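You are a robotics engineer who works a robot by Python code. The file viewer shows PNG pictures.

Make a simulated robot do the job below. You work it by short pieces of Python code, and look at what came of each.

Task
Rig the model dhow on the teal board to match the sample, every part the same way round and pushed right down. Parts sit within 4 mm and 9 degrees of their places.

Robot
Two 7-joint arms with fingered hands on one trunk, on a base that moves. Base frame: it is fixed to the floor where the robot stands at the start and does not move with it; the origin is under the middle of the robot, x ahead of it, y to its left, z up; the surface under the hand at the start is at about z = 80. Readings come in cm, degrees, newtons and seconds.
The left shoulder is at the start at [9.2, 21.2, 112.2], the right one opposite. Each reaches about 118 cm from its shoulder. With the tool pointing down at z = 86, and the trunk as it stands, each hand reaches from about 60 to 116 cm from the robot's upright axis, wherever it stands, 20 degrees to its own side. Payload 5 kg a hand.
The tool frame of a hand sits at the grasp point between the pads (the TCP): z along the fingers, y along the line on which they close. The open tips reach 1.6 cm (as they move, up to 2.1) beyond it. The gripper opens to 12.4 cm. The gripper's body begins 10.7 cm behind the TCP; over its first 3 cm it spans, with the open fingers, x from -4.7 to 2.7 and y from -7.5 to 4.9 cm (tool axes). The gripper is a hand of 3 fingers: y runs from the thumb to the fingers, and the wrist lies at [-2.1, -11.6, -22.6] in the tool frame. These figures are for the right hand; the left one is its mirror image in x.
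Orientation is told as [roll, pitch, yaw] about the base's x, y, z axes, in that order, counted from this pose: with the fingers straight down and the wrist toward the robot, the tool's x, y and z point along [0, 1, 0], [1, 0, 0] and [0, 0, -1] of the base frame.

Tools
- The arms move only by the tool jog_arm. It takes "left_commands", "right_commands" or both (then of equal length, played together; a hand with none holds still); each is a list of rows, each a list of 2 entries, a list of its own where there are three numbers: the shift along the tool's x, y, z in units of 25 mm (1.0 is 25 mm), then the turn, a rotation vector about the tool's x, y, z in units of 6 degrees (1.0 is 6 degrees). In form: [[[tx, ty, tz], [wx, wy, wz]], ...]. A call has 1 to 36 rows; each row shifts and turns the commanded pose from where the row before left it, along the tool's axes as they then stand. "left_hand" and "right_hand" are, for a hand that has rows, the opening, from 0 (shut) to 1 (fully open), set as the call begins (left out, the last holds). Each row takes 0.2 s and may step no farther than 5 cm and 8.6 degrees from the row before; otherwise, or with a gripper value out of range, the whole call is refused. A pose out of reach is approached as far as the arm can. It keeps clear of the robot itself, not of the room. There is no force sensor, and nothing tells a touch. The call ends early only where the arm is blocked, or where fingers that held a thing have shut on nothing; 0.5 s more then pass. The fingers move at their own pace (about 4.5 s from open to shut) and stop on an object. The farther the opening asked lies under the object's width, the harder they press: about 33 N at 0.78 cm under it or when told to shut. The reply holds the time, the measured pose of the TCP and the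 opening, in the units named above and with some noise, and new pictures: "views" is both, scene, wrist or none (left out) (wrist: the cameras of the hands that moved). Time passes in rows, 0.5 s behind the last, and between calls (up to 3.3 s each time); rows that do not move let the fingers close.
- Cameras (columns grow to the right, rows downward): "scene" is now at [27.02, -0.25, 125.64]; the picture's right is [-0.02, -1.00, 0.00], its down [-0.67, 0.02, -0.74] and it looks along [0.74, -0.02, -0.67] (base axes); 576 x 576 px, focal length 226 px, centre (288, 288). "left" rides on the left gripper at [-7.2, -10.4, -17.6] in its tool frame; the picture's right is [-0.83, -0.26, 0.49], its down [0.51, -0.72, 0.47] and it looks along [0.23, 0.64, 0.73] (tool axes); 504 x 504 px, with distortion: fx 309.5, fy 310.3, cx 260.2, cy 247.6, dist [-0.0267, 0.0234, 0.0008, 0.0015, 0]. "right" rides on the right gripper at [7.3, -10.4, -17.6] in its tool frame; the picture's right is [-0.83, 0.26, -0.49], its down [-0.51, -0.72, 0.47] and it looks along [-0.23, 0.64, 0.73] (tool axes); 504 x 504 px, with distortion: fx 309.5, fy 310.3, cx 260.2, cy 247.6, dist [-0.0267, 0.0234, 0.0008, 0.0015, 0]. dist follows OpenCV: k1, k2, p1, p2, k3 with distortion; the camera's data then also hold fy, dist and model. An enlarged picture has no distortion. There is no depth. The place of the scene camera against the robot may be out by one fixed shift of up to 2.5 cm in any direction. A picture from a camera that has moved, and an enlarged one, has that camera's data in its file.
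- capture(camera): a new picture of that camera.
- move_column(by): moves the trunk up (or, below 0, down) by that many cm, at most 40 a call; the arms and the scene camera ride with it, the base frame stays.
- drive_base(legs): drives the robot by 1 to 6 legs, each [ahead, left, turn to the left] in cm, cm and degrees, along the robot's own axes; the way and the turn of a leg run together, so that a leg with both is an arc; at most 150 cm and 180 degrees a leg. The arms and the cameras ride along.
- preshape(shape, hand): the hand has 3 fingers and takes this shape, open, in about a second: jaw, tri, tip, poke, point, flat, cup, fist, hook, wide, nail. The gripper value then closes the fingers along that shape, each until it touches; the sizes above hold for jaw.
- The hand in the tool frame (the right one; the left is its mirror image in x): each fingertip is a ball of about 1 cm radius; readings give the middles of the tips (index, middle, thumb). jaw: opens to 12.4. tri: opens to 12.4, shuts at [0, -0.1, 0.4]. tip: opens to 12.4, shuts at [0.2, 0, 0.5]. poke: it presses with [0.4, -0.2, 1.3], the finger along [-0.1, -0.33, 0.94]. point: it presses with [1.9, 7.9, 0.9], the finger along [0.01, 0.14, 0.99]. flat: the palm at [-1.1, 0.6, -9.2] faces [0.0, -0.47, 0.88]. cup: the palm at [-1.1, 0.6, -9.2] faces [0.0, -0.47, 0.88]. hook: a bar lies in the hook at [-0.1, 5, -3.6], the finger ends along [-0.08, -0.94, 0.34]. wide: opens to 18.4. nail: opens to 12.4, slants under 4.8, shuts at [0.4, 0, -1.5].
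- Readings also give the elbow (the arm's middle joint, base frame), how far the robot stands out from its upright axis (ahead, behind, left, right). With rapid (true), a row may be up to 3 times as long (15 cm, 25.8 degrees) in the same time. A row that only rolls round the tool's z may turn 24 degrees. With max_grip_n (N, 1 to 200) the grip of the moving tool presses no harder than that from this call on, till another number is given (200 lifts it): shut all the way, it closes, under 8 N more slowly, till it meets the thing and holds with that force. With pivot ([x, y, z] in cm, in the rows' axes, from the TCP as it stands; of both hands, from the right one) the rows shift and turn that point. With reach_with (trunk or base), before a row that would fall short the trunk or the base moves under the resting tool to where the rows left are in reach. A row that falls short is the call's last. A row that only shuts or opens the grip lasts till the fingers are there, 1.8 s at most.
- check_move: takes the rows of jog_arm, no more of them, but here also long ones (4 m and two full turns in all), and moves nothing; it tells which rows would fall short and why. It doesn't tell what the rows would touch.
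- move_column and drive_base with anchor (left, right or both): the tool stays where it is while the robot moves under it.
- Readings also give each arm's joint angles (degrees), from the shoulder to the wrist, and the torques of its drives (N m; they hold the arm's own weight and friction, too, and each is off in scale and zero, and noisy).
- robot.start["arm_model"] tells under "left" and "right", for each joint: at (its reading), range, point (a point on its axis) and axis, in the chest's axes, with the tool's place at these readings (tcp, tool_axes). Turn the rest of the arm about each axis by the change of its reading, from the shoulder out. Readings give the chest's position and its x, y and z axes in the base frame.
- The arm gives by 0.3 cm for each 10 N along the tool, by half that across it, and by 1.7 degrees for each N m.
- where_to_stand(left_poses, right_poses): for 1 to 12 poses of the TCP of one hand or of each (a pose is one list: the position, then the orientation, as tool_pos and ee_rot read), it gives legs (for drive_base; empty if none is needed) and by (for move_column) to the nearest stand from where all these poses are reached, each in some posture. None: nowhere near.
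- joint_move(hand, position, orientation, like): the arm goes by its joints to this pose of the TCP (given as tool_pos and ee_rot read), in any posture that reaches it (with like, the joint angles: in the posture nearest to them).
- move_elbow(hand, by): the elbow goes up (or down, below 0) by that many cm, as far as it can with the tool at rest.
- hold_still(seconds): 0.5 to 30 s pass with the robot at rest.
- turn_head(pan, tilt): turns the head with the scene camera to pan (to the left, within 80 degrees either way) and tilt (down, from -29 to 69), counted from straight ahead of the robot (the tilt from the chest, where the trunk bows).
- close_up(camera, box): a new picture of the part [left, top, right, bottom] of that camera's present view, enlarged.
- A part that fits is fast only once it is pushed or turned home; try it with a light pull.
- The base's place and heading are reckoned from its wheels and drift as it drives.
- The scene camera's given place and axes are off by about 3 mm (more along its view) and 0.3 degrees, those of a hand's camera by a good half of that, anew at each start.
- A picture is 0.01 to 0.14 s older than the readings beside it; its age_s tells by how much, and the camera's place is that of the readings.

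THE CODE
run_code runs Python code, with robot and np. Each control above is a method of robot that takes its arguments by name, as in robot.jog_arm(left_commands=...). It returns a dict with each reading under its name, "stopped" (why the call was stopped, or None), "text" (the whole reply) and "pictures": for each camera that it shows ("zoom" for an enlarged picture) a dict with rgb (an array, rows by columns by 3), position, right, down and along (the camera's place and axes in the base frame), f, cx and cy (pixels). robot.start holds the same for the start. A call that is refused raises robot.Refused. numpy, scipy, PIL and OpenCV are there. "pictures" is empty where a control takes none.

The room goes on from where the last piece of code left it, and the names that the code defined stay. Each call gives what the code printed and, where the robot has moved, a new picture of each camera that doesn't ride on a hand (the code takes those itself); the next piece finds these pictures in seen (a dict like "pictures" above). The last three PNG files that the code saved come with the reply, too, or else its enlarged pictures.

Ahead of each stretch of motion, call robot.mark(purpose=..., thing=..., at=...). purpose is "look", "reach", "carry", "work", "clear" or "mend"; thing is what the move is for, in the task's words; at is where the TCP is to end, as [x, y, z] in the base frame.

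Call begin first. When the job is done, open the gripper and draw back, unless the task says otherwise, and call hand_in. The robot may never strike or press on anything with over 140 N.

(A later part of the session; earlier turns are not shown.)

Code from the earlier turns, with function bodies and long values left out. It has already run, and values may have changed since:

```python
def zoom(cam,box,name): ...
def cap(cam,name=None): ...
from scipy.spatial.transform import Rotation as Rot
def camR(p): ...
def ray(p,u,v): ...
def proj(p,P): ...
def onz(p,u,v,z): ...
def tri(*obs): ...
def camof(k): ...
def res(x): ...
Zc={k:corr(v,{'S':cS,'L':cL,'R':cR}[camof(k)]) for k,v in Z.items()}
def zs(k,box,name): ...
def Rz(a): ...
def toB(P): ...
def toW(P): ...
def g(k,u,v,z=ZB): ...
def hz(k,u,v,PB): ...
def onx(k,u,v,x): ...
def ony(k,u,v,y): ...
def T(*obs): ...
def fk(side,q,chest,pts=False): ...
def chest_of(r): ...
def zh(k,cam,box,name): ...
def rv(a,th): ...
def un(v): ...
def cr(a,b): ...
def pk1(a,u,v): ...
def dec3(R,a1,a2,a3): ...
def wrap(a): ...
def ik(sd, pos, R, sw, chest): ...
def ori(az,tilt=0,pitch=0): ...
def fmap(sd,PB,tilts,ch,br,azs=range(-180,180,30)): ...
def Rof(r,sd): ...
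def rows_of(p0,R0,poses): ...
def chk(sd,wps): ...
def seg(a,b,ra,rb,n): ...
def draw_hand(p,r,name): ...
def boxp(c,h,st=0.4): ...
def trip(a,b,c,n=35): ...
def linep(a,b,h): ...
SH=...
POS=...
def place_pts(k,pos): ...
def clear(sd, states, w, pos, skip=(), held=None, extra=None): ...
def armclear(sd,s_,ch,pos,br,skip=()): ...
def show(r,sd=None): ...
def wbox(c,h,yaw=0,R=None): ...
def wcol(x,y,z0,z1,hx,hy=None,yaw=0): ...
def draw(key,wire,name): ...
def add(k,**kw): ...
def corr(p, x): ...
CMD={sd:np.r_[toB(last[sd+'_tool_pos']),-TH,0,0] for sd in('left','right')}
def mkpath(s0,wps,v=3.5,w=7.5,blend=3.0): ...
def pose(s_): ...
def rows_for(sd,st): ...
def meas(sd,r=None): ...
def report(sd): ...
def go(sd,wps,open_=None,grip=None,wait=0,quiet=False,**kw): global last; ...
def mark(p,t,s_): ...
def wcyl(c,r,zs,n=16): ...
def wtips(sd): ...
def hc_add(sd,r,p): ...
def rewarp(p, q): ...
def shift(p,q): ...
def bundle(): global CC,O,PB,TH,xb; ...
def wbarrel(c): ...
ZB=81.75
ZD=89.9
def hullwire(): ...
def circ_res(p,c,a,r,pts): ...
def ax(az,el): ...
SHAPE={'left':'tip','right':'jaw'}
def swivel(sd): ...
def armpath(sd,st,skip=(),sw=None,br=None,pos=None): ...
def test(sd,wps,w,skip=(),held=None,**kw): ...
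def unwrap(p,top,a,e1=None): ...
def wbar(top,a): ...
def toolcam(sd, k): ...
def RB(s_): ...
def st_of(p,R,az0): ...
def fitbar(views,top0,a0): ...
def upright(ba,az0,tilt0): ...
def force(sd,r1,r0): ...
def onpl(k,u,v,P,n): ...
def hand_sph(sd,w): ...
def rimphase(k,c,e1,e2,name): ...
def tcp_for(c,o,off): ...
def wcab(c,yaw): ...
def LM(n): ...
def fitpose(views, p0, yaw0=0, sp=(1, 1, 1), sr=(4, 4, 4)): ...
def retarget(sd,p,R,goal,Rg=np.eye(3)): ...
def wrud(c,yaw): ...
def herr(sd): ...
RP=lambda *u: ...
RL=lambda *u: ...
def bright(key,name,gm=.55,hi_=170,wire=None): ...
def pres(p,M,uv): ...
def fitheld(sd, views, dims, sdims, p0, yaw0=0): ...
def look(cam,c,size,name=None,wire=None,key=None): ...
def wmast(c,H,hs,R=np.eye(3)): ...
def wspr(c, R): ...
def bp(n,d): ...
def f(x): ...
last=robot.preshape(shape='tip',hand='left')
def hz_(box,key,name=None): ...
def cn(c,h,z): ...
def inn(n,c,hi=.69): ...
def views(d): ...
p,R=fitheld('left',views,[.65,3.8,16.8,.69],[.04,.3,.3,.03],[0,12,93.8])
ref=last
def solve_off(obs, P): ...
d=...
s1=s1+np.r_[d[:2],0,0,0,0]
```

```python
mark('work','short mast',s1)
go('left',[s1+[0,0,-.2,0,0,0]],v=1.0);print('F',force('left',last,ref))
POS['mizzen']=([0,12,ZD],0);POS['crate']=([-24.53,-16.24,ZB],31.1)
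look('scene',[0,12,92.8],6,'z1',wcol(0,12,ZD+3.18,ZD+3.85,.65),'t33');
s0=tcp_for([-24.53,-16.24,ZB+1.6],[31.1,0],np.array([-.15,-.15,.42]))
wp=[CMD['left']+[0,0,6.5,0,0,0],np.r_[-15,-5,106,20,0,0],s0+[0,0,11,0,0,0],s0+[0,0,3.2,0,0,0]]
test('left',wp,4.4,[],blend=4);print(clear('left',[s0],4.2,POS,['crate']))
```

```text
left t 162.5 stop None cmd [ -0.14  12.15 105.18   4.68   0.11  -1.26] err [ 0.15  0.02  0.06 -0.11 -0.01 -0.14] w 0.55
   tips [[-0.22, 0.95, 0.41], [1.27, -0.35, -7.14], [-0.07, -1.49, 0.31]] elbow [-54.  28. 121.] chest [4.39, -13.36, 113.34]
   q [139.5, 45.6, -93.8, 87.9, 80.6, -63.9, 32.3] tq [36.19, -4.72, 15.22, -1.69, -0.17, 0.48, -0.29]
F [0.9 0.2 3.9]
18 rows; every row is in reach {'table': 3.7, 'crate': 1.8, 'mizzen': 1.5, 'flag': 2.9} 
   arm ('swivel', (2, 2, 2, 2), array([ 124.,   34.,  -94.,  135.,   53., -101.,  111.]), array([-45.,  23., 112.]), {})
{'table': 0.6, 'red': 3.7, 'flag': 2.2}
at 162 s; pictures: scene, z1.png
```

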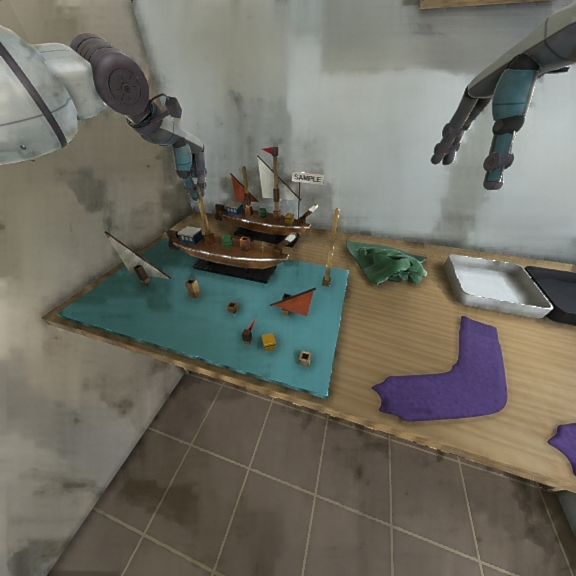

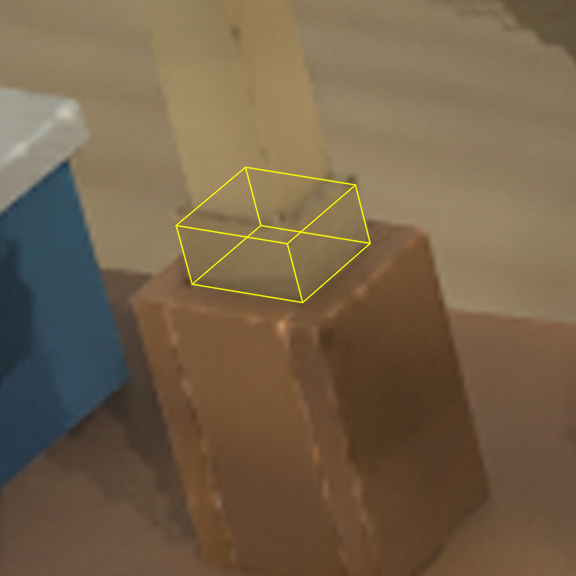

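```python
POS['mizzen']=([0,12,ZD+.15],0)
mark('clear','short mast',wp[0])
go('left',[CMD['left']+[0,0,.25,0,0,0]],open_=3.4,v=.8,wait=4,quiet=True)
mark('reach','crate',s0)
go('left',wp,open_=4.8,blend=4);e=herr('left')
def wcrate(c,yaw): return wcol(c[0],c[1],c[2],c[2]+2.6,1.3,1.3,yaw)
look('left',[-24.5,-16.2,84],9,'z1',wcrate(*POS['crate'])+wtips('left'),'l46');
```

```text
left t 168.2 stop None cmd [-24.48 -16.03  86.97  31.1    0.     0.  ] err [ 0.2   0.04 -0.1  -0.02  0.2  -0.2 ] w 4.64
   tips [[-0.02, 3.36, 0.45], [1.23, -0.38, -5.72], [-0.01, -3.5, 0.4]] elbow [-45.  22. 119.] chest [4.59, -13.32, 113.4]
   q [135.7, 32.7, -105.7, 134.8, 56.4, -92.8, 116.5] tq [32.63, 0.37, 14.15, 0.09, -1.31, -0.65, -0.28]
hand error [ 0.24  0.04 -0.13] [ 0.2   0.04 -0.1 ]
at 168 s; pictures: scene, z1.png
```

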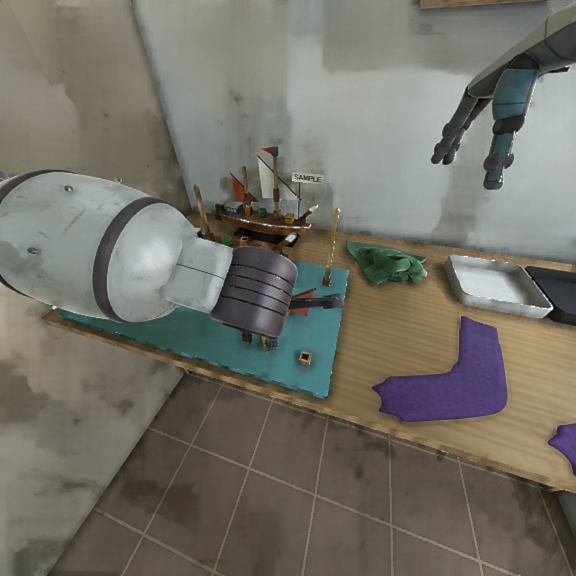

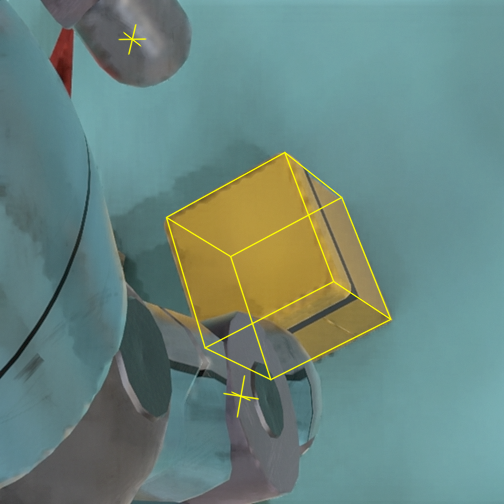

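```python
e[3:]=0
go('left',[s0-e],v=2.5,open_=4.2,quiet=True)
go('left',[],open_=0,grip=10,wait=4)
hz_([230,275,310,355],'m0','z1')
s1=tcp_for([0,-5,ZD+1.6],[0,0],np.array([-.15,-.15,.42]))-e
mark('carry','crate',s1)
go('left',[CMD['left']+[0,0,1.2,0,0,0]],v=1.2)
hz_([230,275,310,355],'m1','z2')
```

```text
left t 171.5 stop None cmd [-24.7  -16.07  83.89  31.1    0.     0.  ] err [ 0.1   0.15 -0.24 -0.02  0.2  -0.2 ] w 1.99
   tips [[-0.31, 1.96, 0.5], [1.23, -0.4, -6.86], [-0.04, -2.19, 0.39]] elbow [-44.  22. 118.] chest [4.4, -13.48, 113.46]
   q [133.3, 32.1, -108.3, 134.7, 52.6, -92.2, 118.3] tq [32.84, -0.49, 13.94, 1.17, -1.3, -0.62, -0.27]
left t 172.5 stop None cmd [-24.7  -16.07  85.09  31.1    0.     0.  ] err [ 0.08  0.06 -0.08 -0.02  0.2  -0.2 ] w 2.03
   tips [[-0.31, 1.96, 0.5], [1.22, -0.28, -7.12], [-0.04, -2.19, 0.39]] elbow [-44.  22. 118.] chest [4.41, -13.48, 113.46]
   q [134.1, 32.4, -107.1, 134.9, 54.0, -92.7, 117.6] tq [32.41, -0.12, 14.07, 0.34, -1.21, -0.67, -0.31]
at 173 s; pictures: scene, z1.png, z2.png
```

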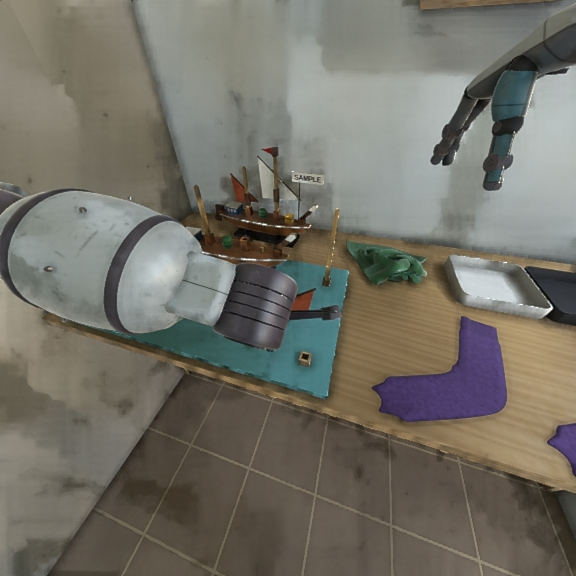

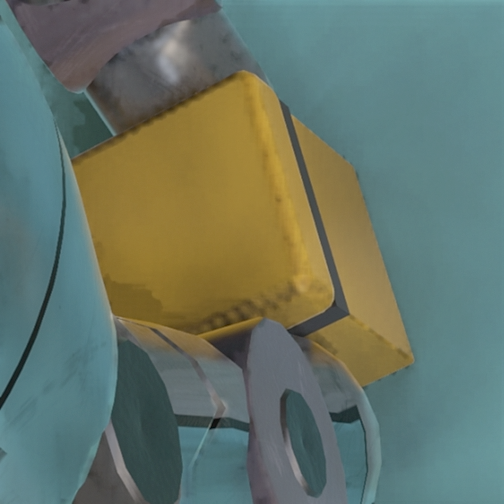

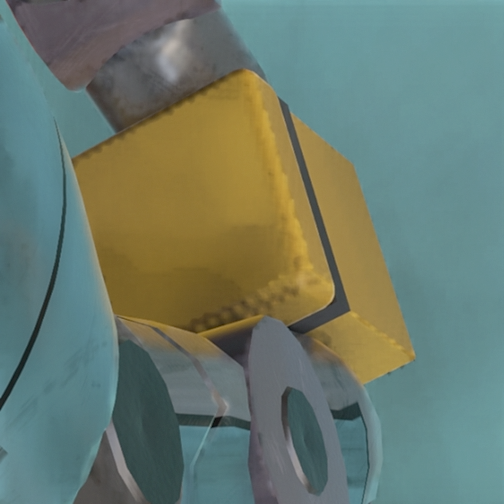

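```python
heldp=(place_pts('crate',POS)+[0,0,1.2]-CMD['left'][:3])@RB(CMD['left'])
wp=[CMD['left']+[2,3,13,-5,0,0],s1+[0,0,7,0,0,0],s1+[0,0,2.5,0,0,0]]
test('left',wp,2.2,['crate'],held=heldp,blend=5)
go('left',wp,blend=5)
look('left',[0,-7.3,92.5],9,'z1',None,'l47');look('scene',[0,-4.5,92.5],8,'z2',None,'t34');draw('l47',wcrate([0,-5,ZD+2.5],0)+hullwire(),'z3')
```

```text
14 rows; every row is in reach {'table': 2.9, 'held-table': 2.4, 'hull': 1.7, 'held-hull': 0.7, 'bowsprit': 3.7, 'held-bowsprit': 3.0, 'flag': 2.4, 'held-flag': 2.3} 
   arm ('swivel', (13, 13, 13, 13), array([ 139.,   36., -105.,   97.,   73.,  -56.,   51.]), array([-47.,  23., 122.]), {})
left t 175.7 stop None cmd [-0.07 -4.89 94.54  0.    0.    0.  ] err [ 0.13  0.1  -0.04 -0.02  0.1  -0.1 ] w 2.09
   tips [[-0.23, 1.93, 0.49], [1.22, -0.28, -7.12], [-0.07, -2.21, 0.29]] elbow [-47.  24. 120.] chest [4.46, -13.3, 113.48]
   q [135.8, 36.3, -100.1, 97.5, 70.9, -59.4, 50.4] tq [40.39, -1.18, 18.52, -1.57, -0.79, 0.75, -0.2]
at 176 s; pictures: scene, z1.png, z2.png, z3.png
```

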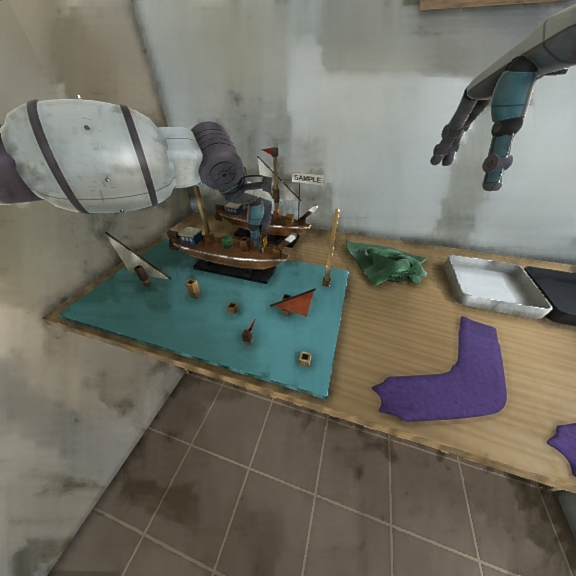

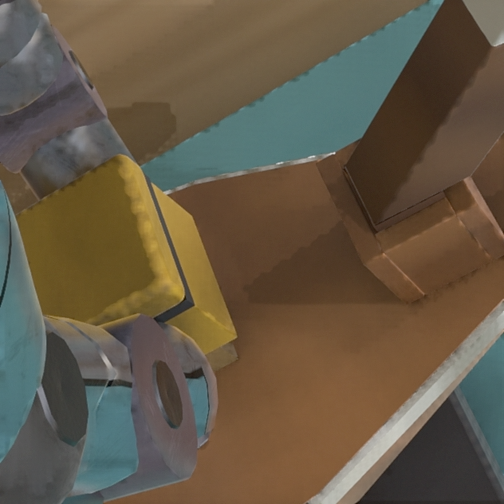

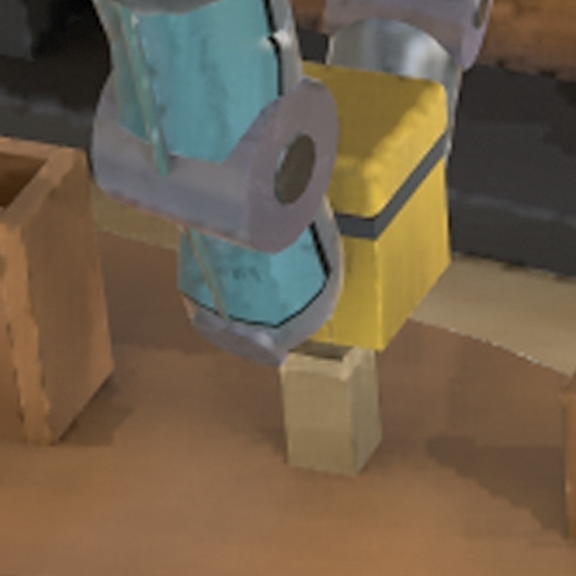

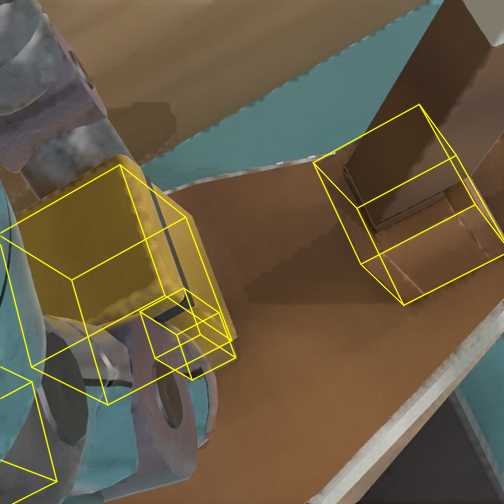

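```python
def views(d):
    h,b0,b1,H=d;pg=lambda c:np.array(cn(c,.5,ZD))+[0,-5,0]
    return [('t34','l47',[(cn('NF',h,0),(382,352)),(cn('FF',h,0),(452,262)),(cn('NF',h+.01,b1),(375,220)),(cn('NF',h+.01,b0),(376,240)),(cn('FF',h+.01,b1),(446,131)),(cn('FF',h,H),(446,82)),((cn('NF',h,0),cn('NA',h,0)),(315,340))],[(pg('NA'),(288,465)),(pg('NF'),(355,476)),(pg('FF'),(383,437)),('mainNFb',(50,446)),('mainFFb',(115,370)),('mainFF',(84,150))]),
    ('l47','l47',[(cn('NF',h,0),(237,337)),(cn('FF',h,0),(192,215)),(cn('NF',h+.01,b1),(186,296)),(cn('NF',h+.01,b0),(194,305)),(cn('FF',h+.01,b1),(146,179)),(cn('FF',h,H),(124,152)),((cn('FF',h,H),cn('FA',h,H)),(20,212))],[(pg('NF'),(239,360)),('bowFA',(317,161)),('bowNA',(362,262)),('bowNAb',(405,305))])]
p,R=fitheld('left',views,[1.3,1.65,1.92,2.6],[.02,.2,.2,.1],[0,-5,92.4])
s1=retarget('left',p,R,[0,-5,ZD]);print(s1);ref=last
assert np.abs(s1[:2]-CMD['left'][:2]).max()<.4 and np.abs(s1[3:]).max()<6
go('left',[s1+[0,0,2.05,0,0,0],s1+[0,0,1.1,0,0,0]],v=.5,w=3,blend=.1);print('F',force('left',last,ref))
look('scene',[0,-5,91.8],7,'z2',wcrate([0,-5,ZD+1.1],0),'t34');
```

```text
pos [-0.07 -5.17 92.6 ] rot [ 0.73  2.06 -0.3 ] +- [0.05 0.04 0.05 0.61 0.73 0.51] dims [1.29 1.7  2.   2.74] cam [-0.06 -0.02  0.06 -0.01 -0.02 -0.02] max res 4.6 34 rms 0.8
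[-0.07 -4.69 91.83  0.31 -0.73 -2.06]
left t 177.3 stop None cmd [-0.07 -4.69 92.93  0.31 -0.73 -2.06] err [ 0.09  0.06 -0.18  0.17  0.03 -0.34] w 2.11
   tips [[-0.23, 1.93, 0.49], [1.22, -0.28, -7.12], [-0.07, -2.21, 0.29]] elbow [-48.  25. 118.] chest [4.46, -13.29, 113.46]
   q [133.9, 37.6, -100.1, 99.1, 66.6, -57.2, 53.3] tq [40.94, -0.46, 17.92, -1.9, -0.94, 0.63, -0.22]
F [-0.4 -0.8  0.2]
at 177 s; pictures: scene, z2.png
```

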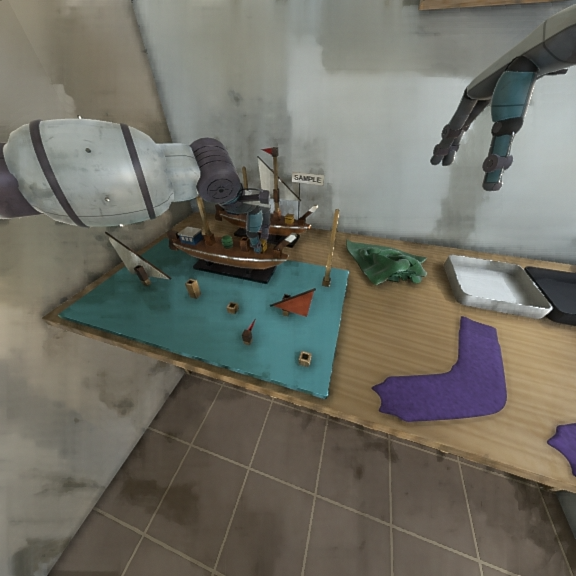

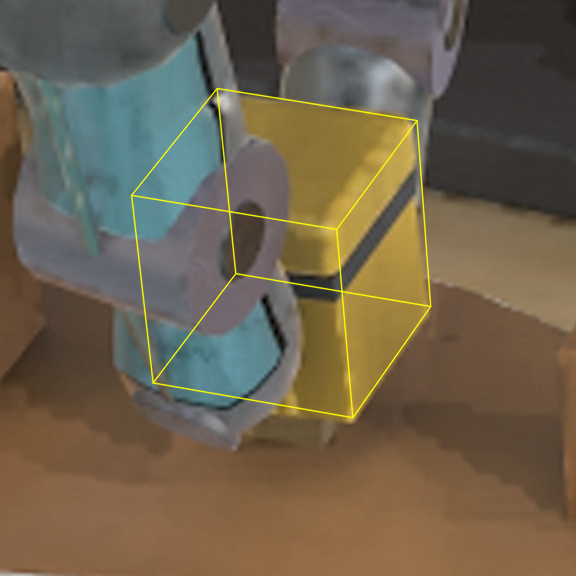

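```python
mark('work','crate',s1)
go('left',[s1+[0,0,-.25,0,0,0]],v=.9);print('F',force('left',last,ref))
POS['crate']=([0,-5,ZD],0)
look('scene',[0,-5,91.3],7,'z1',wcrate([0,-5,ZD],0),'t34');
look('scene',[-14.5,-18.3,88],14,'z2',None,'t35');look('scene',[-14,-17,85.5],7,key='t36');bright('t36','z3',.9,170)
```

```text
left t 178.4 stop None cmd [-0.07 -4.69 91.58  0.31 -0.73 -2.06] err [ 0.12 -0.03  0.13  0.07 -0.07 -0.34] w 2.15
   tips [[-0.21, 1.79, 0.49], [1.22, -0.28, -7.12], [-0.03, -2.39, 0.36]] elbow [-47.  25. 118.] chest [4.41, -13.47, 113.64]
   q [133.0, 37.6, -100.1, 99.1, 65.6, -56.7, 53.7] tq [37.15, -1.08, 15.57, -1.77, -0.62, 0.31, -0.29]
F [-0.7 -0.4  4.9]
at 178 s; pictures: scene, z1.png, z2.png, z3.png
```

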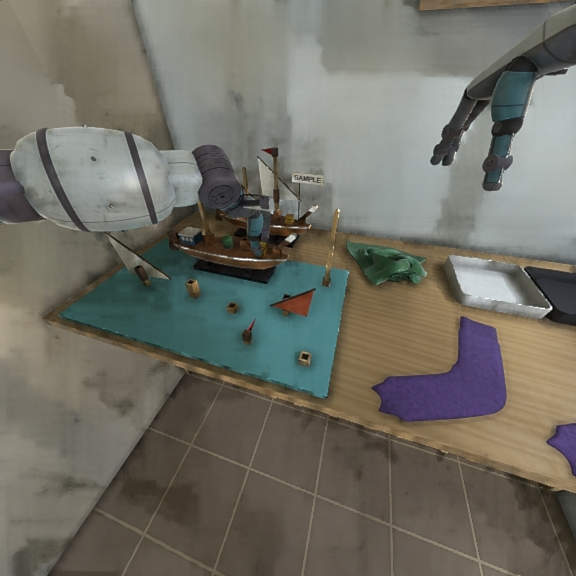

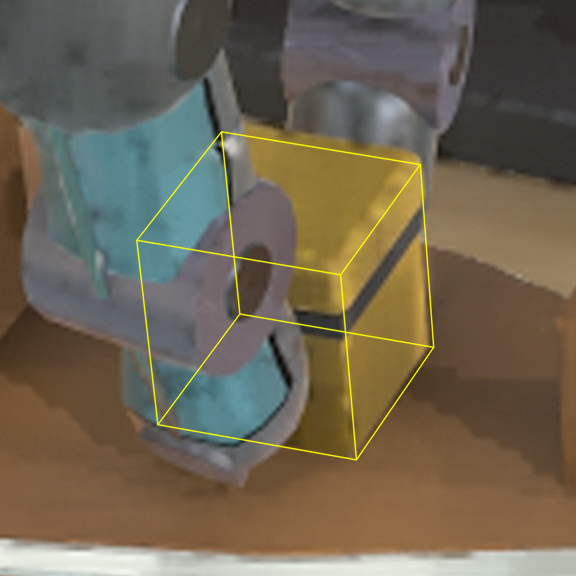

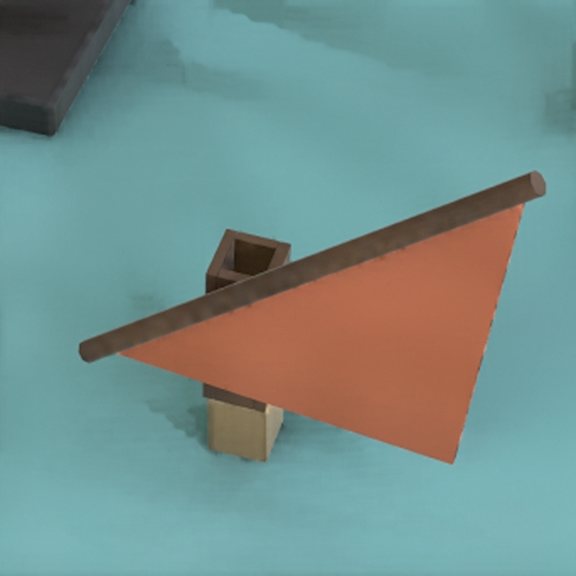

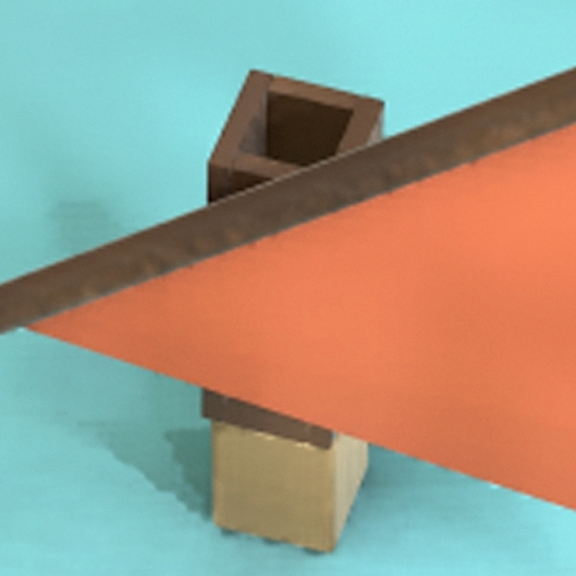

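```python
for n,a_,b_ in(('peak',(538,184),(543,78)),('tack',(85,352),(187,185)),('clew',(453,464),(436,257)),('clothTack',(117,352),(217,187)),('clothPeak',(523,205),(526,93)),('slFL',(227,229),(287,104)),('slFR',(291,243),(331,113)),('hbL',(209,452),(256,244)),('hbR',(265,462),(296,254)),('sbL',(203,396),(261,213))): print(n,T(('t35',*a_),('c',*b_)))
print(g('t36',214,527,ZB),g('t36',333,551,ZB))
print([onx('t36',u,v,-14.87) for u,v in[(202,418),(331,449),(208,160)]],[onx('t36',u,v,-13.13) for u,v in[(252,69),(384,100)]])
print([onx('t35',u,v,-15.2) for u,v in[(538,184),(85,352),(453,464),(117,352),(523,205)]])
print(T(('t35',453,464),('l42',193,57)))
```

```text
peak (array([-14.99, -24.09,  93.41]), [0.02, 0.02])
tack (array([-15.46, -13.24,  85.12]), [0.04, 0.04])
clew (array([-15.12, -22.75,  83.76]), [0.01, 0.01])
clothTack (array([-16.12, -14.38,  86.12]), [0.05, 0.05])
clothPeak (array([-14.82, -23.78,  92.5 ]), [0.01, 0.01])
slFL (array([-13.1 , -16.28,  88.1 ]), [0.03, 0.03])
slFR (array([-13.03, -17.91,  88.03]), [0.02, 0.02])
hbL (array([-14.72, -16.23,  81.64]), [0.05, 0.05])
hbR (array([-14.87, -17.8 ,  81.85]), [0.01, 0.01])
sbL (array([-14.9 , -16.16,  83.84]), [0.03, 0.03])
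[-14.81 -16.25  81.75] [-14.75 -17.8   81.75]
[array([-14.87, -16.15,  83.81]), array([-14.87, -17.81,  83.78]), array([-14.87, -16.31,  88.31])] [array([-13.13, -16.29,  88.18]), array([-13.13, -17.94,  88.13])]
[array([-15.2 , -24.11,  93.57]), array([-15.2 , -13.14,  84.88]), array([-15.2 , -22.77,  83.85]), array([-15.2 , -14.01,  85.15]), array([-15.2 , -23.84,  92.87])]
(array([-15.21, -22.8 ,  83.81]), [0.05, 0.05])
at 178 s; pictures: none, as the robot has not moved
```

```python
SH['red']=np.vstack([boxp([0,0,2.2],[.85,.85,2.2]),trip([1.1,7,9.9],[1.1,-3.9,1.0],[1.1,5.8,.2]),linep([1.1,7,9.9],[1.1,-3.9,1.0],.25)])
SHAPE['left']='jaw';ST=np.array([0,-.2,.4])
for t in(30,34,38):
    s0=tcp_for([-14,-16.92,86.0],[-180,t],ST);s1=tcp_for([0,11.87,ZD+4+2.2],[0,t],ST)
    for s_ in(s0,s1,s1+[0,0,15,0,0,0]): print(t,s_,clear('left',[s_],3.6,POS,['red']),armpath('left',[s_],sw=10))
s0=tcp_for([-14,-16.92,86.0],[-180,34],ST);zt=RB(s0)[:,2]
wp=[CMD['left']+[0,0,7,0,0,0],[-5,-8,101,-50,10],s0+[0,4,12,0,0,0],s0-np.r_[zt*4.5,0,0,0]]
test('left',wp,5,['crate'],blend=4);SHAPE['left']='tip'
```

```text
30 [ -14.2   -16.72   86.35 -180.     30.      0.  ] {'table': 2.7, 'hull': 2.9} ('swivel', (10, 10, 10, 10), array([ 127.,   24., -102.,   81.,  138.,  -96., -154.]), array([-39.,  17., 114.]), {})
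30 [ 0.2  11.67 96.45  0.   30.    0.  ] {'hull': 2.2, 'cabin': 3.4, 'mizzen': 1.0} ('swivel', (10, 10, 10, 10), array([ 137.,   39., -102.,   95.,   54.,  -72.,   36.]), array([-49.,  25., 120.]), {})
30 [  0.2   11.67 111.45   0.    30.     0.  ] {'mizzen': 2.9} ('swivel', (10, 10, 10, 10), array([ 148.,   38., -101.,   90.,   65.,  -76.,   27.]), array([-50.,  24., 128.]), {})
34 [ -14.2   -16.7    86.33 -180.     34.      0.  ] {'table': 2.7, 'hull': 1.9, 'crate': 3.6} ('swivel', (10, 10, 10, 10), array([ 127.,   25., -102.,   81.,  140.,  -95., -157.]), array([-40.,  17., 114.]), {})
34 [ 0.2  11.65 96.43  0.   34.    0.  ] {'hull': 2.1, 'cabin': 3.5, 'mizzen': 1.0} ('swivel', (10, 10, 10, 10), array([ 136.,   39., -102.,   96.,   50.,  -75.,   35.]), array([-48.,  25., 120.]), {})
34 [  0.2   11.65 111.43   0.    34.     0.  ] {'mizzen': 2.9} ('swivel', (10, 10, 10, 10), array([ 147.,   37., -100.,   91.,   62.,  -79.,   27.]), array([-49.,  23., 128.]), {})
38 [ -14.2   -16.67   86.32 -180.     38.      0.  ] {'table': 2.7, 'hull': 0.9, 'barrel': 3.4, 'crate': 3.2} ('swivel', (10, 10, 10, 10), array([ 126.,   26., -102.,   80.,  143.,  -95., -160.]), array([-40.,  18., 113.]), {})
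38 [ 0.2  11.62 96.42  0.   38.    0.  ] {'hull': 2.1, 'cabin': 3.6, 'mizzen': 1.0} ('swivel', (10, 10, 10, 10), array([ 136.,   38., -102.,   96.,   47.,  -77.,   35.]), array([-48.,  24., 120.]), {})
38 [  0.2   11.62 111.42   0.    38.     0.  ] {'mizzen': 2.9} ('swivel', (10, 10, 10, 10), array([ 146.,   36., -100.,   92.,   58.,  -81.,   27.]), array([-49.,  23., 127.]), {})
31 rows; every row is in reach {'hull': 1.2, 'bowsprit': 3.6, 'red': 2.4} 
   arm ('swivel', (8, 8, 8, 8), array([ 128.,   27.,  -99.,   81.,  141.,  -99., -156.]), array([-41.,  19., 115.]), {})
at 178 s; pictures: scene
```

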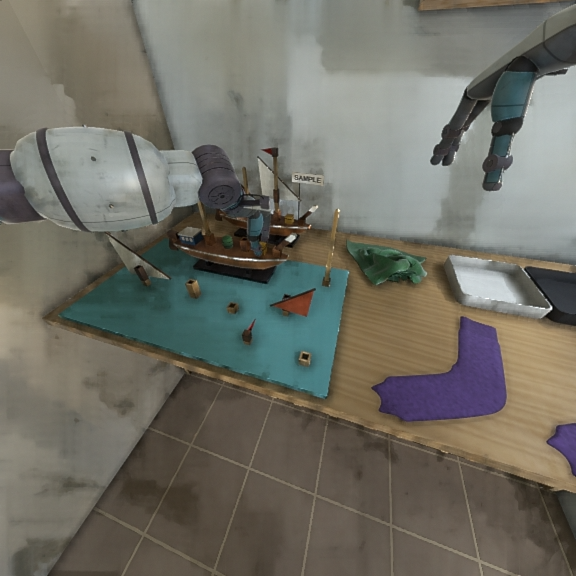

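```python
mark('clear','crate',CMD['left']+[0,0,8,0,0,0])
go('left',[CMD['left']+[0,0,.3,0,0,0]],open_=4.4,v=.8,wait=4,quiet=True)
go('left',[CMD['left']+[0,0,4,0,0,0],[-2,-6,100,-15,4,0]],quiet=True)
mark('reach','red sail',s0)
last=robot.preshape(shape='jaw',hand='left');SHAPE['left']='jaw'
wp=[s0+[0,4,13,8,0,0],s0-np.r_[zt*4.5,0,0,0]]
test('left',wp,9,[],blend=4)
go('left',wp,open_=4.6,blend=4,w=8);e=herr('left')
def wsail(k,c,R):
    pk,tk,cl={'red':([1.15,7,9.9],[1.15,-3.9,1.0],[1.15,5.8,.2]),'white':([1.15,7.1,13.7],[1.15,-8.9,1.3],[1.15,6.2,.2])}[k];V=[np.array(c)+R@v for v in(pk,tk,cl)]
    return wbox(np.array(c)+R@[0,0,2.2],[.85,.85,2.2],R=R)+[(V[0],V[1]),(V[1],V[2]),(V[2],V[0])]
w=wsail('red',[-14,-17,83.8],Rz(180))+wtips('left')
look('left',[-14.3,-17,87.5],10,'z1',w,'l48');look('scene',[-14.3,-16,88],14,'z2',w,'t37');
```

```text
27 rows; every row is in reach {'hull': 2.3, 'bowsprit': 1.8, 'red': 4.0} 
   arm ('swivel', (8, 8, 8, 8), array([ 128.,   27.,  -99.,   81.,  141.,  -99., -156.]), array([-41.,  19., 115.]), {})
left t 188.2 stop None cmd [ -14.2   -14.18   90.06 -180.     34.      0.  ] err [ 0.22 -0.16 -0.26 -0.02  0.2  -0.1 ] w 4.63
   tips [[-0.8, 3.28, 0.54], [1.5, 3.3, 0.48], [-0.04, -3.45, 0.38]] elbow [-41.  18. 105.] chest [4.63, -13.28, 113.4]
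   q [113.7, 26.4, -76.3, 80.3, 127.6, -109.3, -146.0] tq [43.14, 0.86, 16.18, 4.0, 1.15, -0.37, -0.2]
hand error [ 0.27 -0.22 -0.23] [ 0.22 -0.16 -0.26]
at 188 s; pictures: scene, z1.png, z2.png
```

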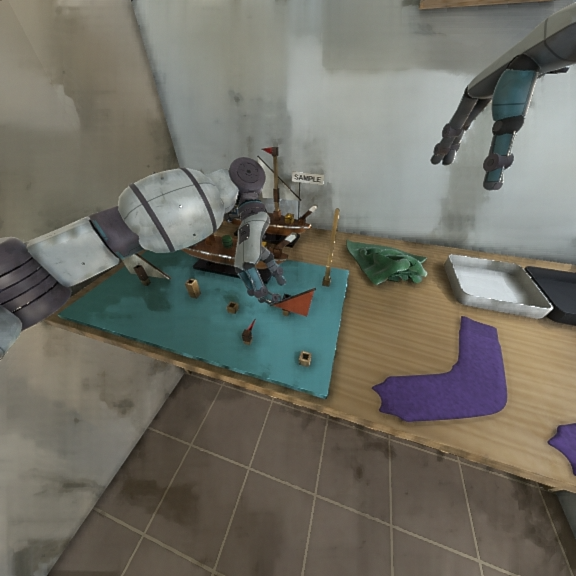

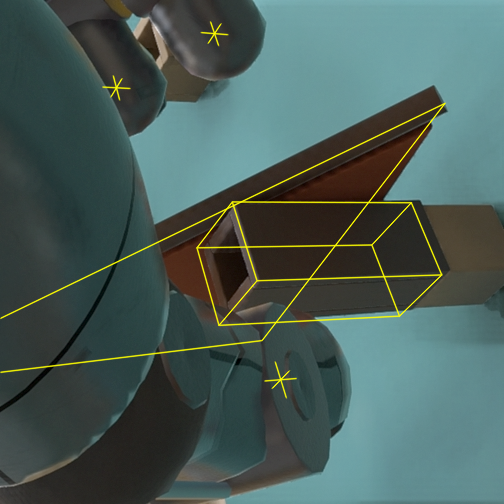

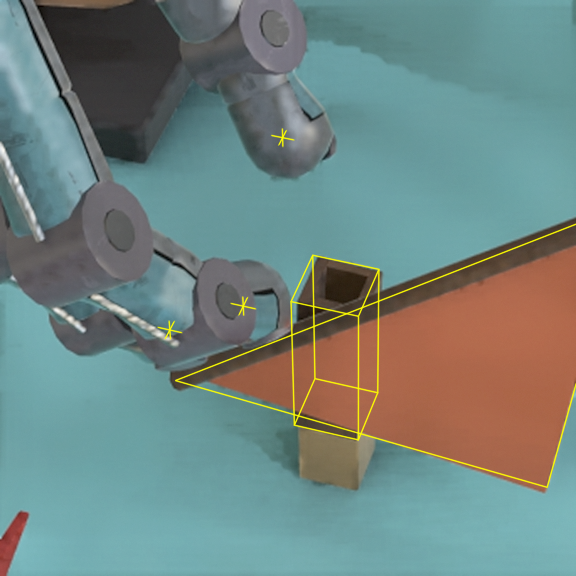

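```python
e[3:]=0
print(armpath('left',[s0]))
go('left',[s0-e+[-.08,-.03,-.08,0,0,0]],v=2.5,open_=4.0,quiet=True)
go('left',[],open_=0,grip=10,wait=4)
w=wsail('red',[-14,-17,83.8],Rz(180))+wtips('left')
hz_([225,255,325,355],'m0','z1');look('scene',[-14.3,-17,87],12,'z2',w,'t37');
```

```text
('swivel', (-12, -12, -12, -12), array([ 112.,   25.,  -78.,   81.,  126., -106., -146.]), array([-40.,  17., 103.]), {})
left t 191.5 stop None cmd [ -14.53  -16.54   86.5  -180.     34.      0.  ] err [ 0.15 -0.01 -0.1   0.08  0.2  -0.1 ] w 1.29
   tips [[-0.79, 1.5, 0.58], [1.63, 1.65, 0.55], [0.02, -1.99, 0.32]] elbow [-41.  17. 103.] chest [4.63, -13.28, 113.36]
   q [111.6, 25.3, -77.4, 81.2, 125.8, -106.4, -146.1] tq [43.31, 0.63, 16.7, 3.38, 1.13, -0.2, -0.21]
at 192 s; pictures: scene, z1.png, z2.png
```

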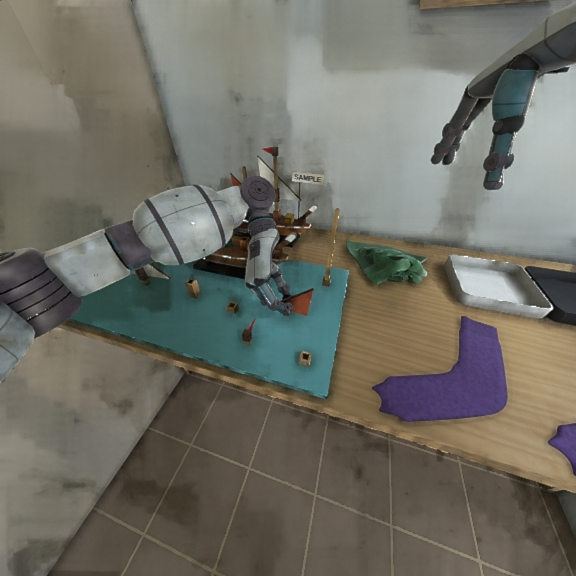

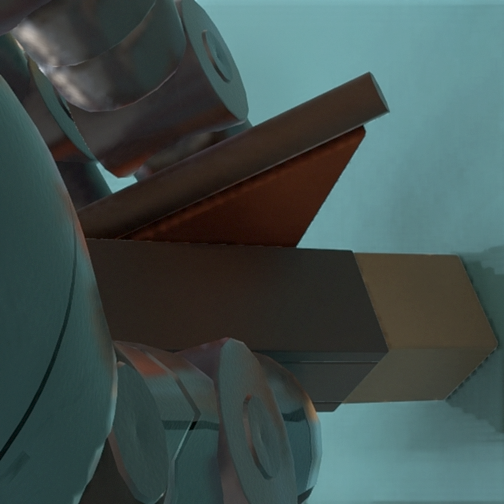

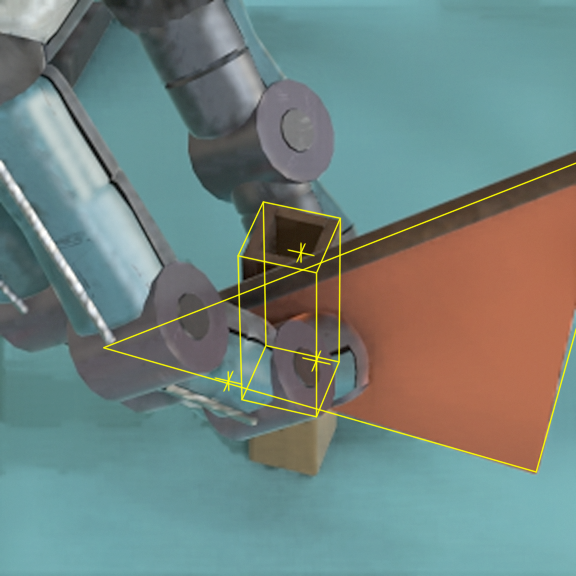

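```python
s1=tcp_for([0,11.92,ZD+4+2.2],[0,34],ST)
mark('carry','red sail',s1);ref=last
go('left',[CMD['left']+[0,0,4.5,0,0,0]],v=1.3);print('F',force('left',last,ref))
hz_([225,255,325,355],'m1','z1');look('scene',[-14.3,-18,90],16,'z2',None,'t37');
POS['red']=([-14,-17,88.3],180);heldp=(place_pts('red',POS)-CMD['left'][:3])@RB(CMD['left'])
HT=ZD+.15+17.55 # mast top
sh=s1+[0,0,HT+1.0-(ZD+4),0,0,0]
wp=[CMD['left']+[0,1,12,25,0,0],np.r_[-10,-2,113,-40,34,0],sh+[0,0,3,0,0,0],sh]
test('left',wp,1.8,['red'],held=heldp,blend=4)
```

```text
left t 193.0 stop None cmd [ -14.53  -16.54   91.   -180.     34.      0.  ] err [ 0.14 -0.02 -0.12  0.18  0.2   0.  ] w 1.29
   tips [[-0.79, 1.5, 0.58], [1.63, 1.65, 0.55], [0.02, -1.99, 0.32]] elbow [-40.  17. 105.] chest [4.64, -13.29, 113.38]
   q [114.3, 25.3, -76.0, 81.7, 128.5, -108.0, -143.5] tq [42.75, 1.27, 16.05, 3.48, 1.28, -0.41, -0.13]
F [ 1.3 -0.   0.3]
28 rows; every row is in reach {'mizzen': 2.1, 'held-mizzen': 1.0} 
   arm ('swivel', (-14, -14, -14, -14), array([127.,  36., -71.,  92.,  46., -93.,  17.]), array([-46.,  24., 115.]), {})
at 193 s; pictures: scene, z1.png, z2.png
```

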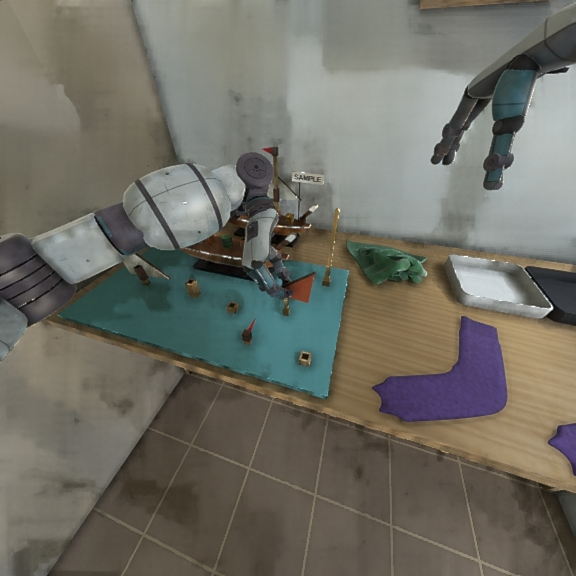

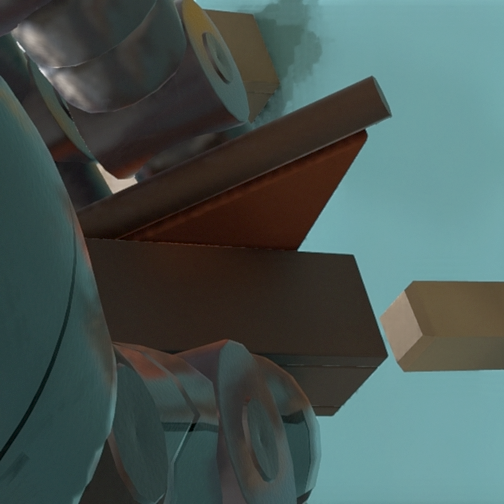

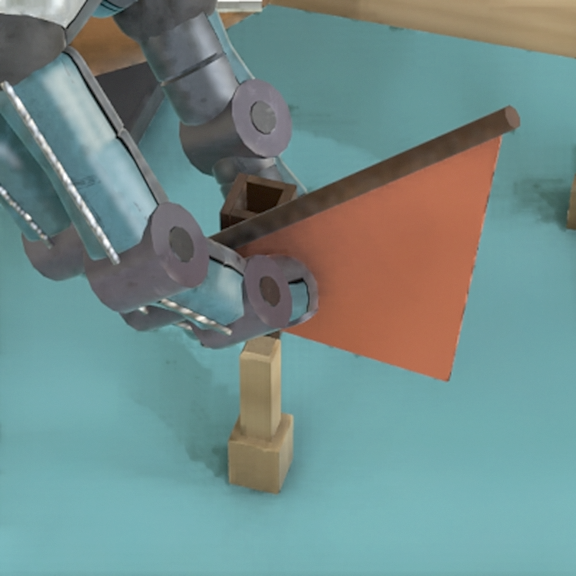

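```python
go('left',wp,blend=4,w=8);print(swivel('left'))
hz_([235,262,335,362],'l49');bright('l49','z1',.9,170);look('scene',[0,12,108.3],6,key='t38');bright('t38','z2',.9,200);look('scene',[0,13,113],16,'z3',None,'t39');
```

```text
left t 198.7 stop None cmd [  0.2   11.7  111.13   0.    34.     0.  ] err [ 0.19  0.01 -0.14 -0.12 -0.1  -0.2 ] w 1.28
   tips [[-0.75, 1.45, 0.63], [1.63, 1.65, 0.55], [-0.05, -2.12, 0.34]] elbow [-49.  24. 125.] chest [4.64, -13.27, 113.42]
   q [143.8, 37.3, -95.5, 91.5, 59.2, -80.9, 25.7] tq [40.73, -3.69, 17.33, -3.81, -1.36, 0.4, -0.21]
6
at 199 s; pictures: scene, z1.png, z2.png, z3.png
```

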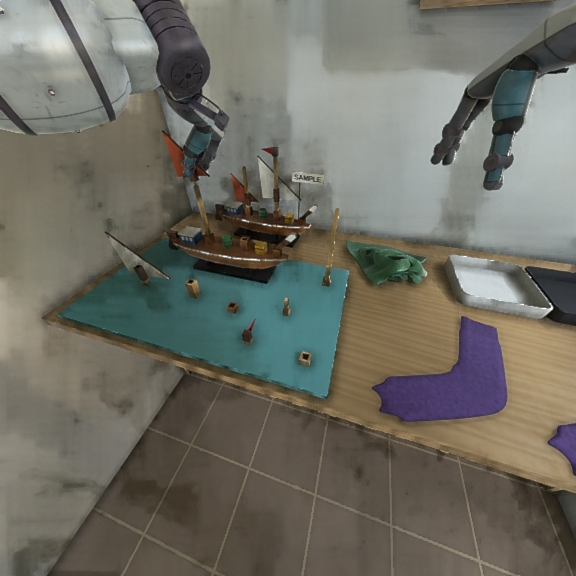

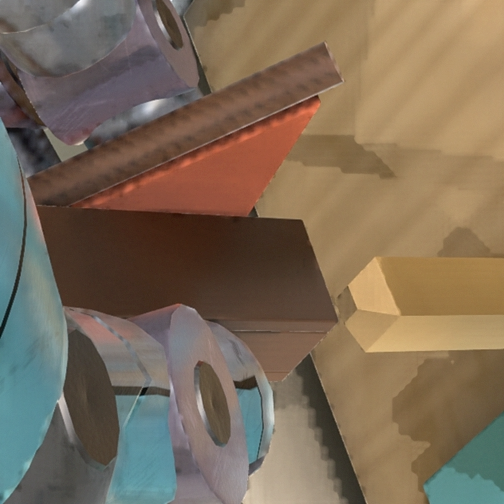

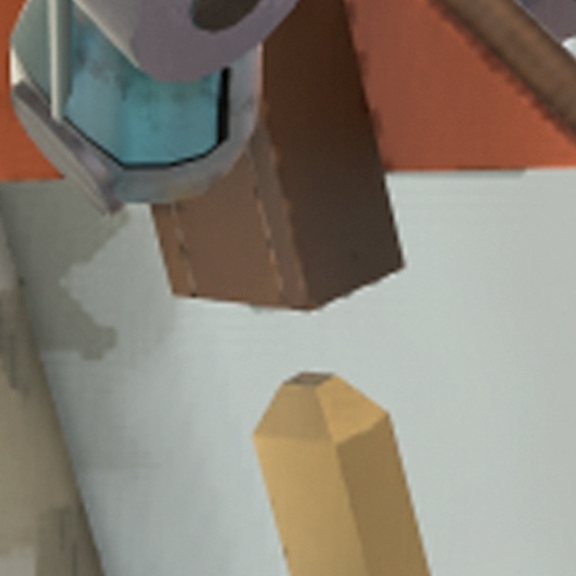

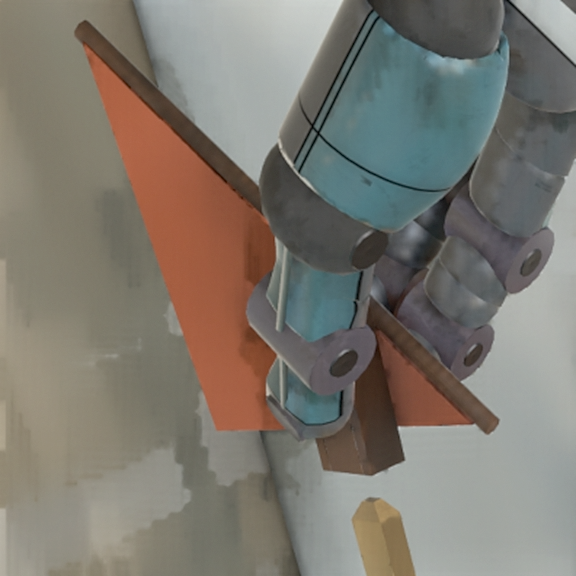

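```python
d=solve_off([('l49',[(303,220),(280,382)],[(377,256),(365,352)]),('t38',[(174,295),(405,266)],[(253,434),(390,415)])],[0,12,107.8])
mt,_=T(('l49',371,304),('t38',321.5,424.5));print(mt,_)
h=.85
p,R=fitpose([('l49',[(cn('FF',h,0),(303,220)),(cn('NA',h,0),(280,382)),(cn('NF',h,0),(338,322)),((cn('FF',h,0),cn('FF',h,4)),(40,206)),((cn('NF',h,0),cn('NF',h,4)),(215,320))],[(mt,(371,304))]),
('t38',[(cn('NA',h,0),(174,295)),(cn('NF',h,0),(311,311)),(cn('FF',h,0),(405,266)),((cn('FF',h,0),cn('FF',h,4)),(347,0))],[(mt,(321.5,424.5))]),
('t39',[((1.15,6.8,9.95),(81,27)),((1.15,-3.9,1.0),(492,427)),((1.1,5.8,.2),(217,431))],[])],mt+[0,0,1.6])
print([np.degrees(np.arctan2(*(g('l49',*a_,mt[2])-g('l49',*b_,mt[2]))[1::-1])) for a_,b_ in(((377,256),(399,316)),((365,352),(399,316)),((377,256),(365,352)))])
```

```text
move [-0.04  0.04 -1.42] res [-0.64  0.61  0.51  0.22]
[ -0.12  11.89 106.97] [0.04, 0.04]
pos [ -0.06  11.88 108.39] rot [ 0.4   1.19 -0.75] +- [0.06 0.06 0.04 0.54 0.59 0.58] cam [ 0.04  0.05 -0.07  0.02  0.04  0.   -0.05  0.03  0.13] max res 3.6
[np.float64(-3.8431980512595), np.float64(90.56501510263926), np.float64(-46.69721881274297)]
at 199 s; pictures: none, as the robot has not moved
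```

```python
mb=np.array([0,12,ZD+1.6]);ma=un(mt-mb);Rm=Rot.from_rotvec(np.cross([0,0,1],ma)).as_matrix()@Rz(-1)
p=mt-d;sA=retarget('left',p,R,mt,Rm);al=lambda t:sA+np.r_[ma*t,0,0,0];print(sA);ref=last
go('left',[al(.8),al(-2.5)],v=.8,blend=.2);print('F',force('left',last,ref))
hz_([235,262,335,362],'l49');bright('l49','z1',.9,170);look('scene',[0,12,106],10,'z2',None,'t38');
```

```text
[  0.08  11.73 109.71  -0.26  33.99  -1.65]
left t 200.6 stop None cmd [  0.1   11.75 107.21  -0.26  33.99  -1.65] err [ 0.15 -0.02 -0.16 -0.37 -0.19  0.15] w 1.25
   tips [[-0.93, 1.42, 0.56], [1.63, 1.65, 0.55], [-0.05, -2.12, 0.34]] elbow [-49.  25. 124.] chest [4.64, -13.28, 113.38]
   q [141.5, 38.6, -96.7, 94.3, 55.8, -78.4, 29.0] tq [40.74, -3.55, 17.76, -2.94, -1.5, 0.4, -0.19]
F [ 0.2  0.1 -0.8]
at 201 s; pictures: scene, z1.png, z2.png
```

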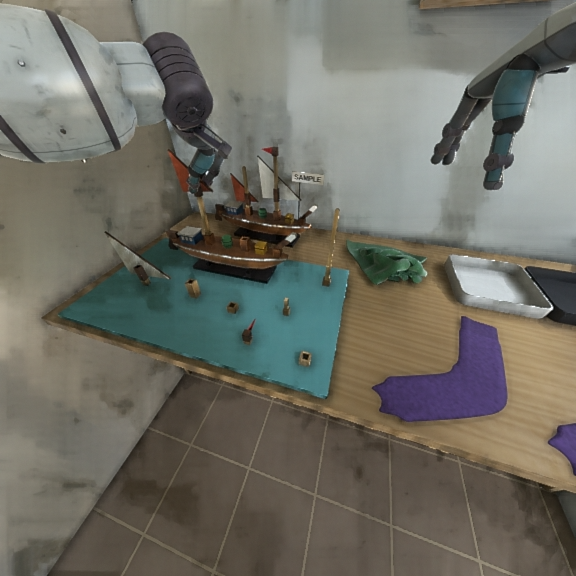

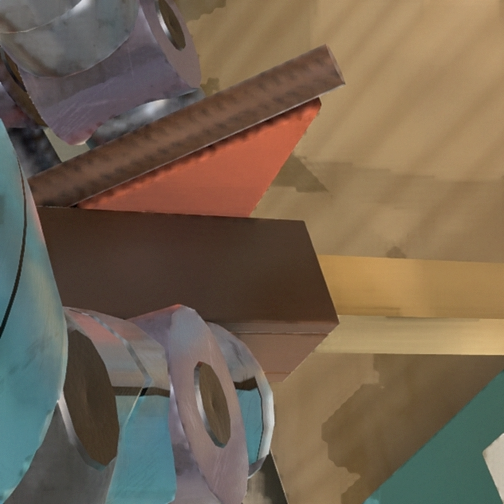

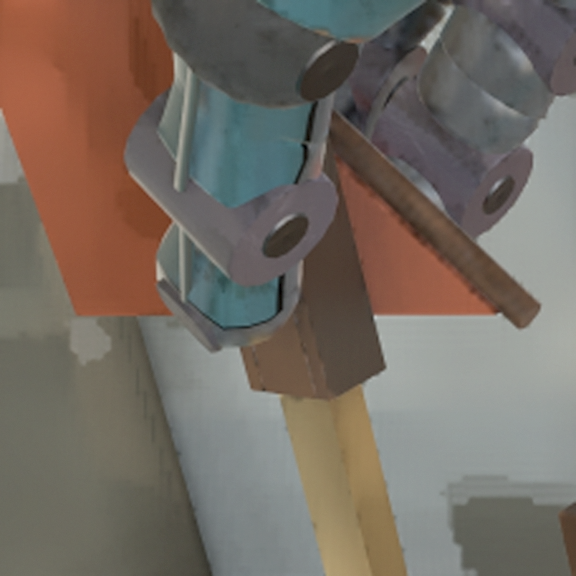

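```python
mark('work','red sail',al(-13.1))
go('left',[al(-12.3)],v=1.8);print('F',force('left',last,ref))
hz_([235,262,335,362],'l49');bright('l49','z1',.9,170);look('scene',[0,12,99],22,'z2',None,'t38');
```

```text
left t 202.6 stop None cmd [ 0.18 11.82 97.41 -0.26 33.99 -1.65] err [ 0.15  0.03 -0.17 -0.37 -0.09  0.25] w 1.24
   tips [[-0.93, 1.42, 0.56], [1.63, 1.65, 0.55], [-0.05, -2.12, 0.34]] elbow [-49.  26. 119.] chest [4.64, -13.28, 113.42]
   q [135.3, 39.3, -99.8, 96.7, 48.9, -74.8, 34.9] tq [40.84, -1.69, 18.07, -1.65, -1.4, 0.46, -0.12]
F [ 0.7  0.8 -1.2]
at 203 s; pictures: scene, z1.png, z2.png
```

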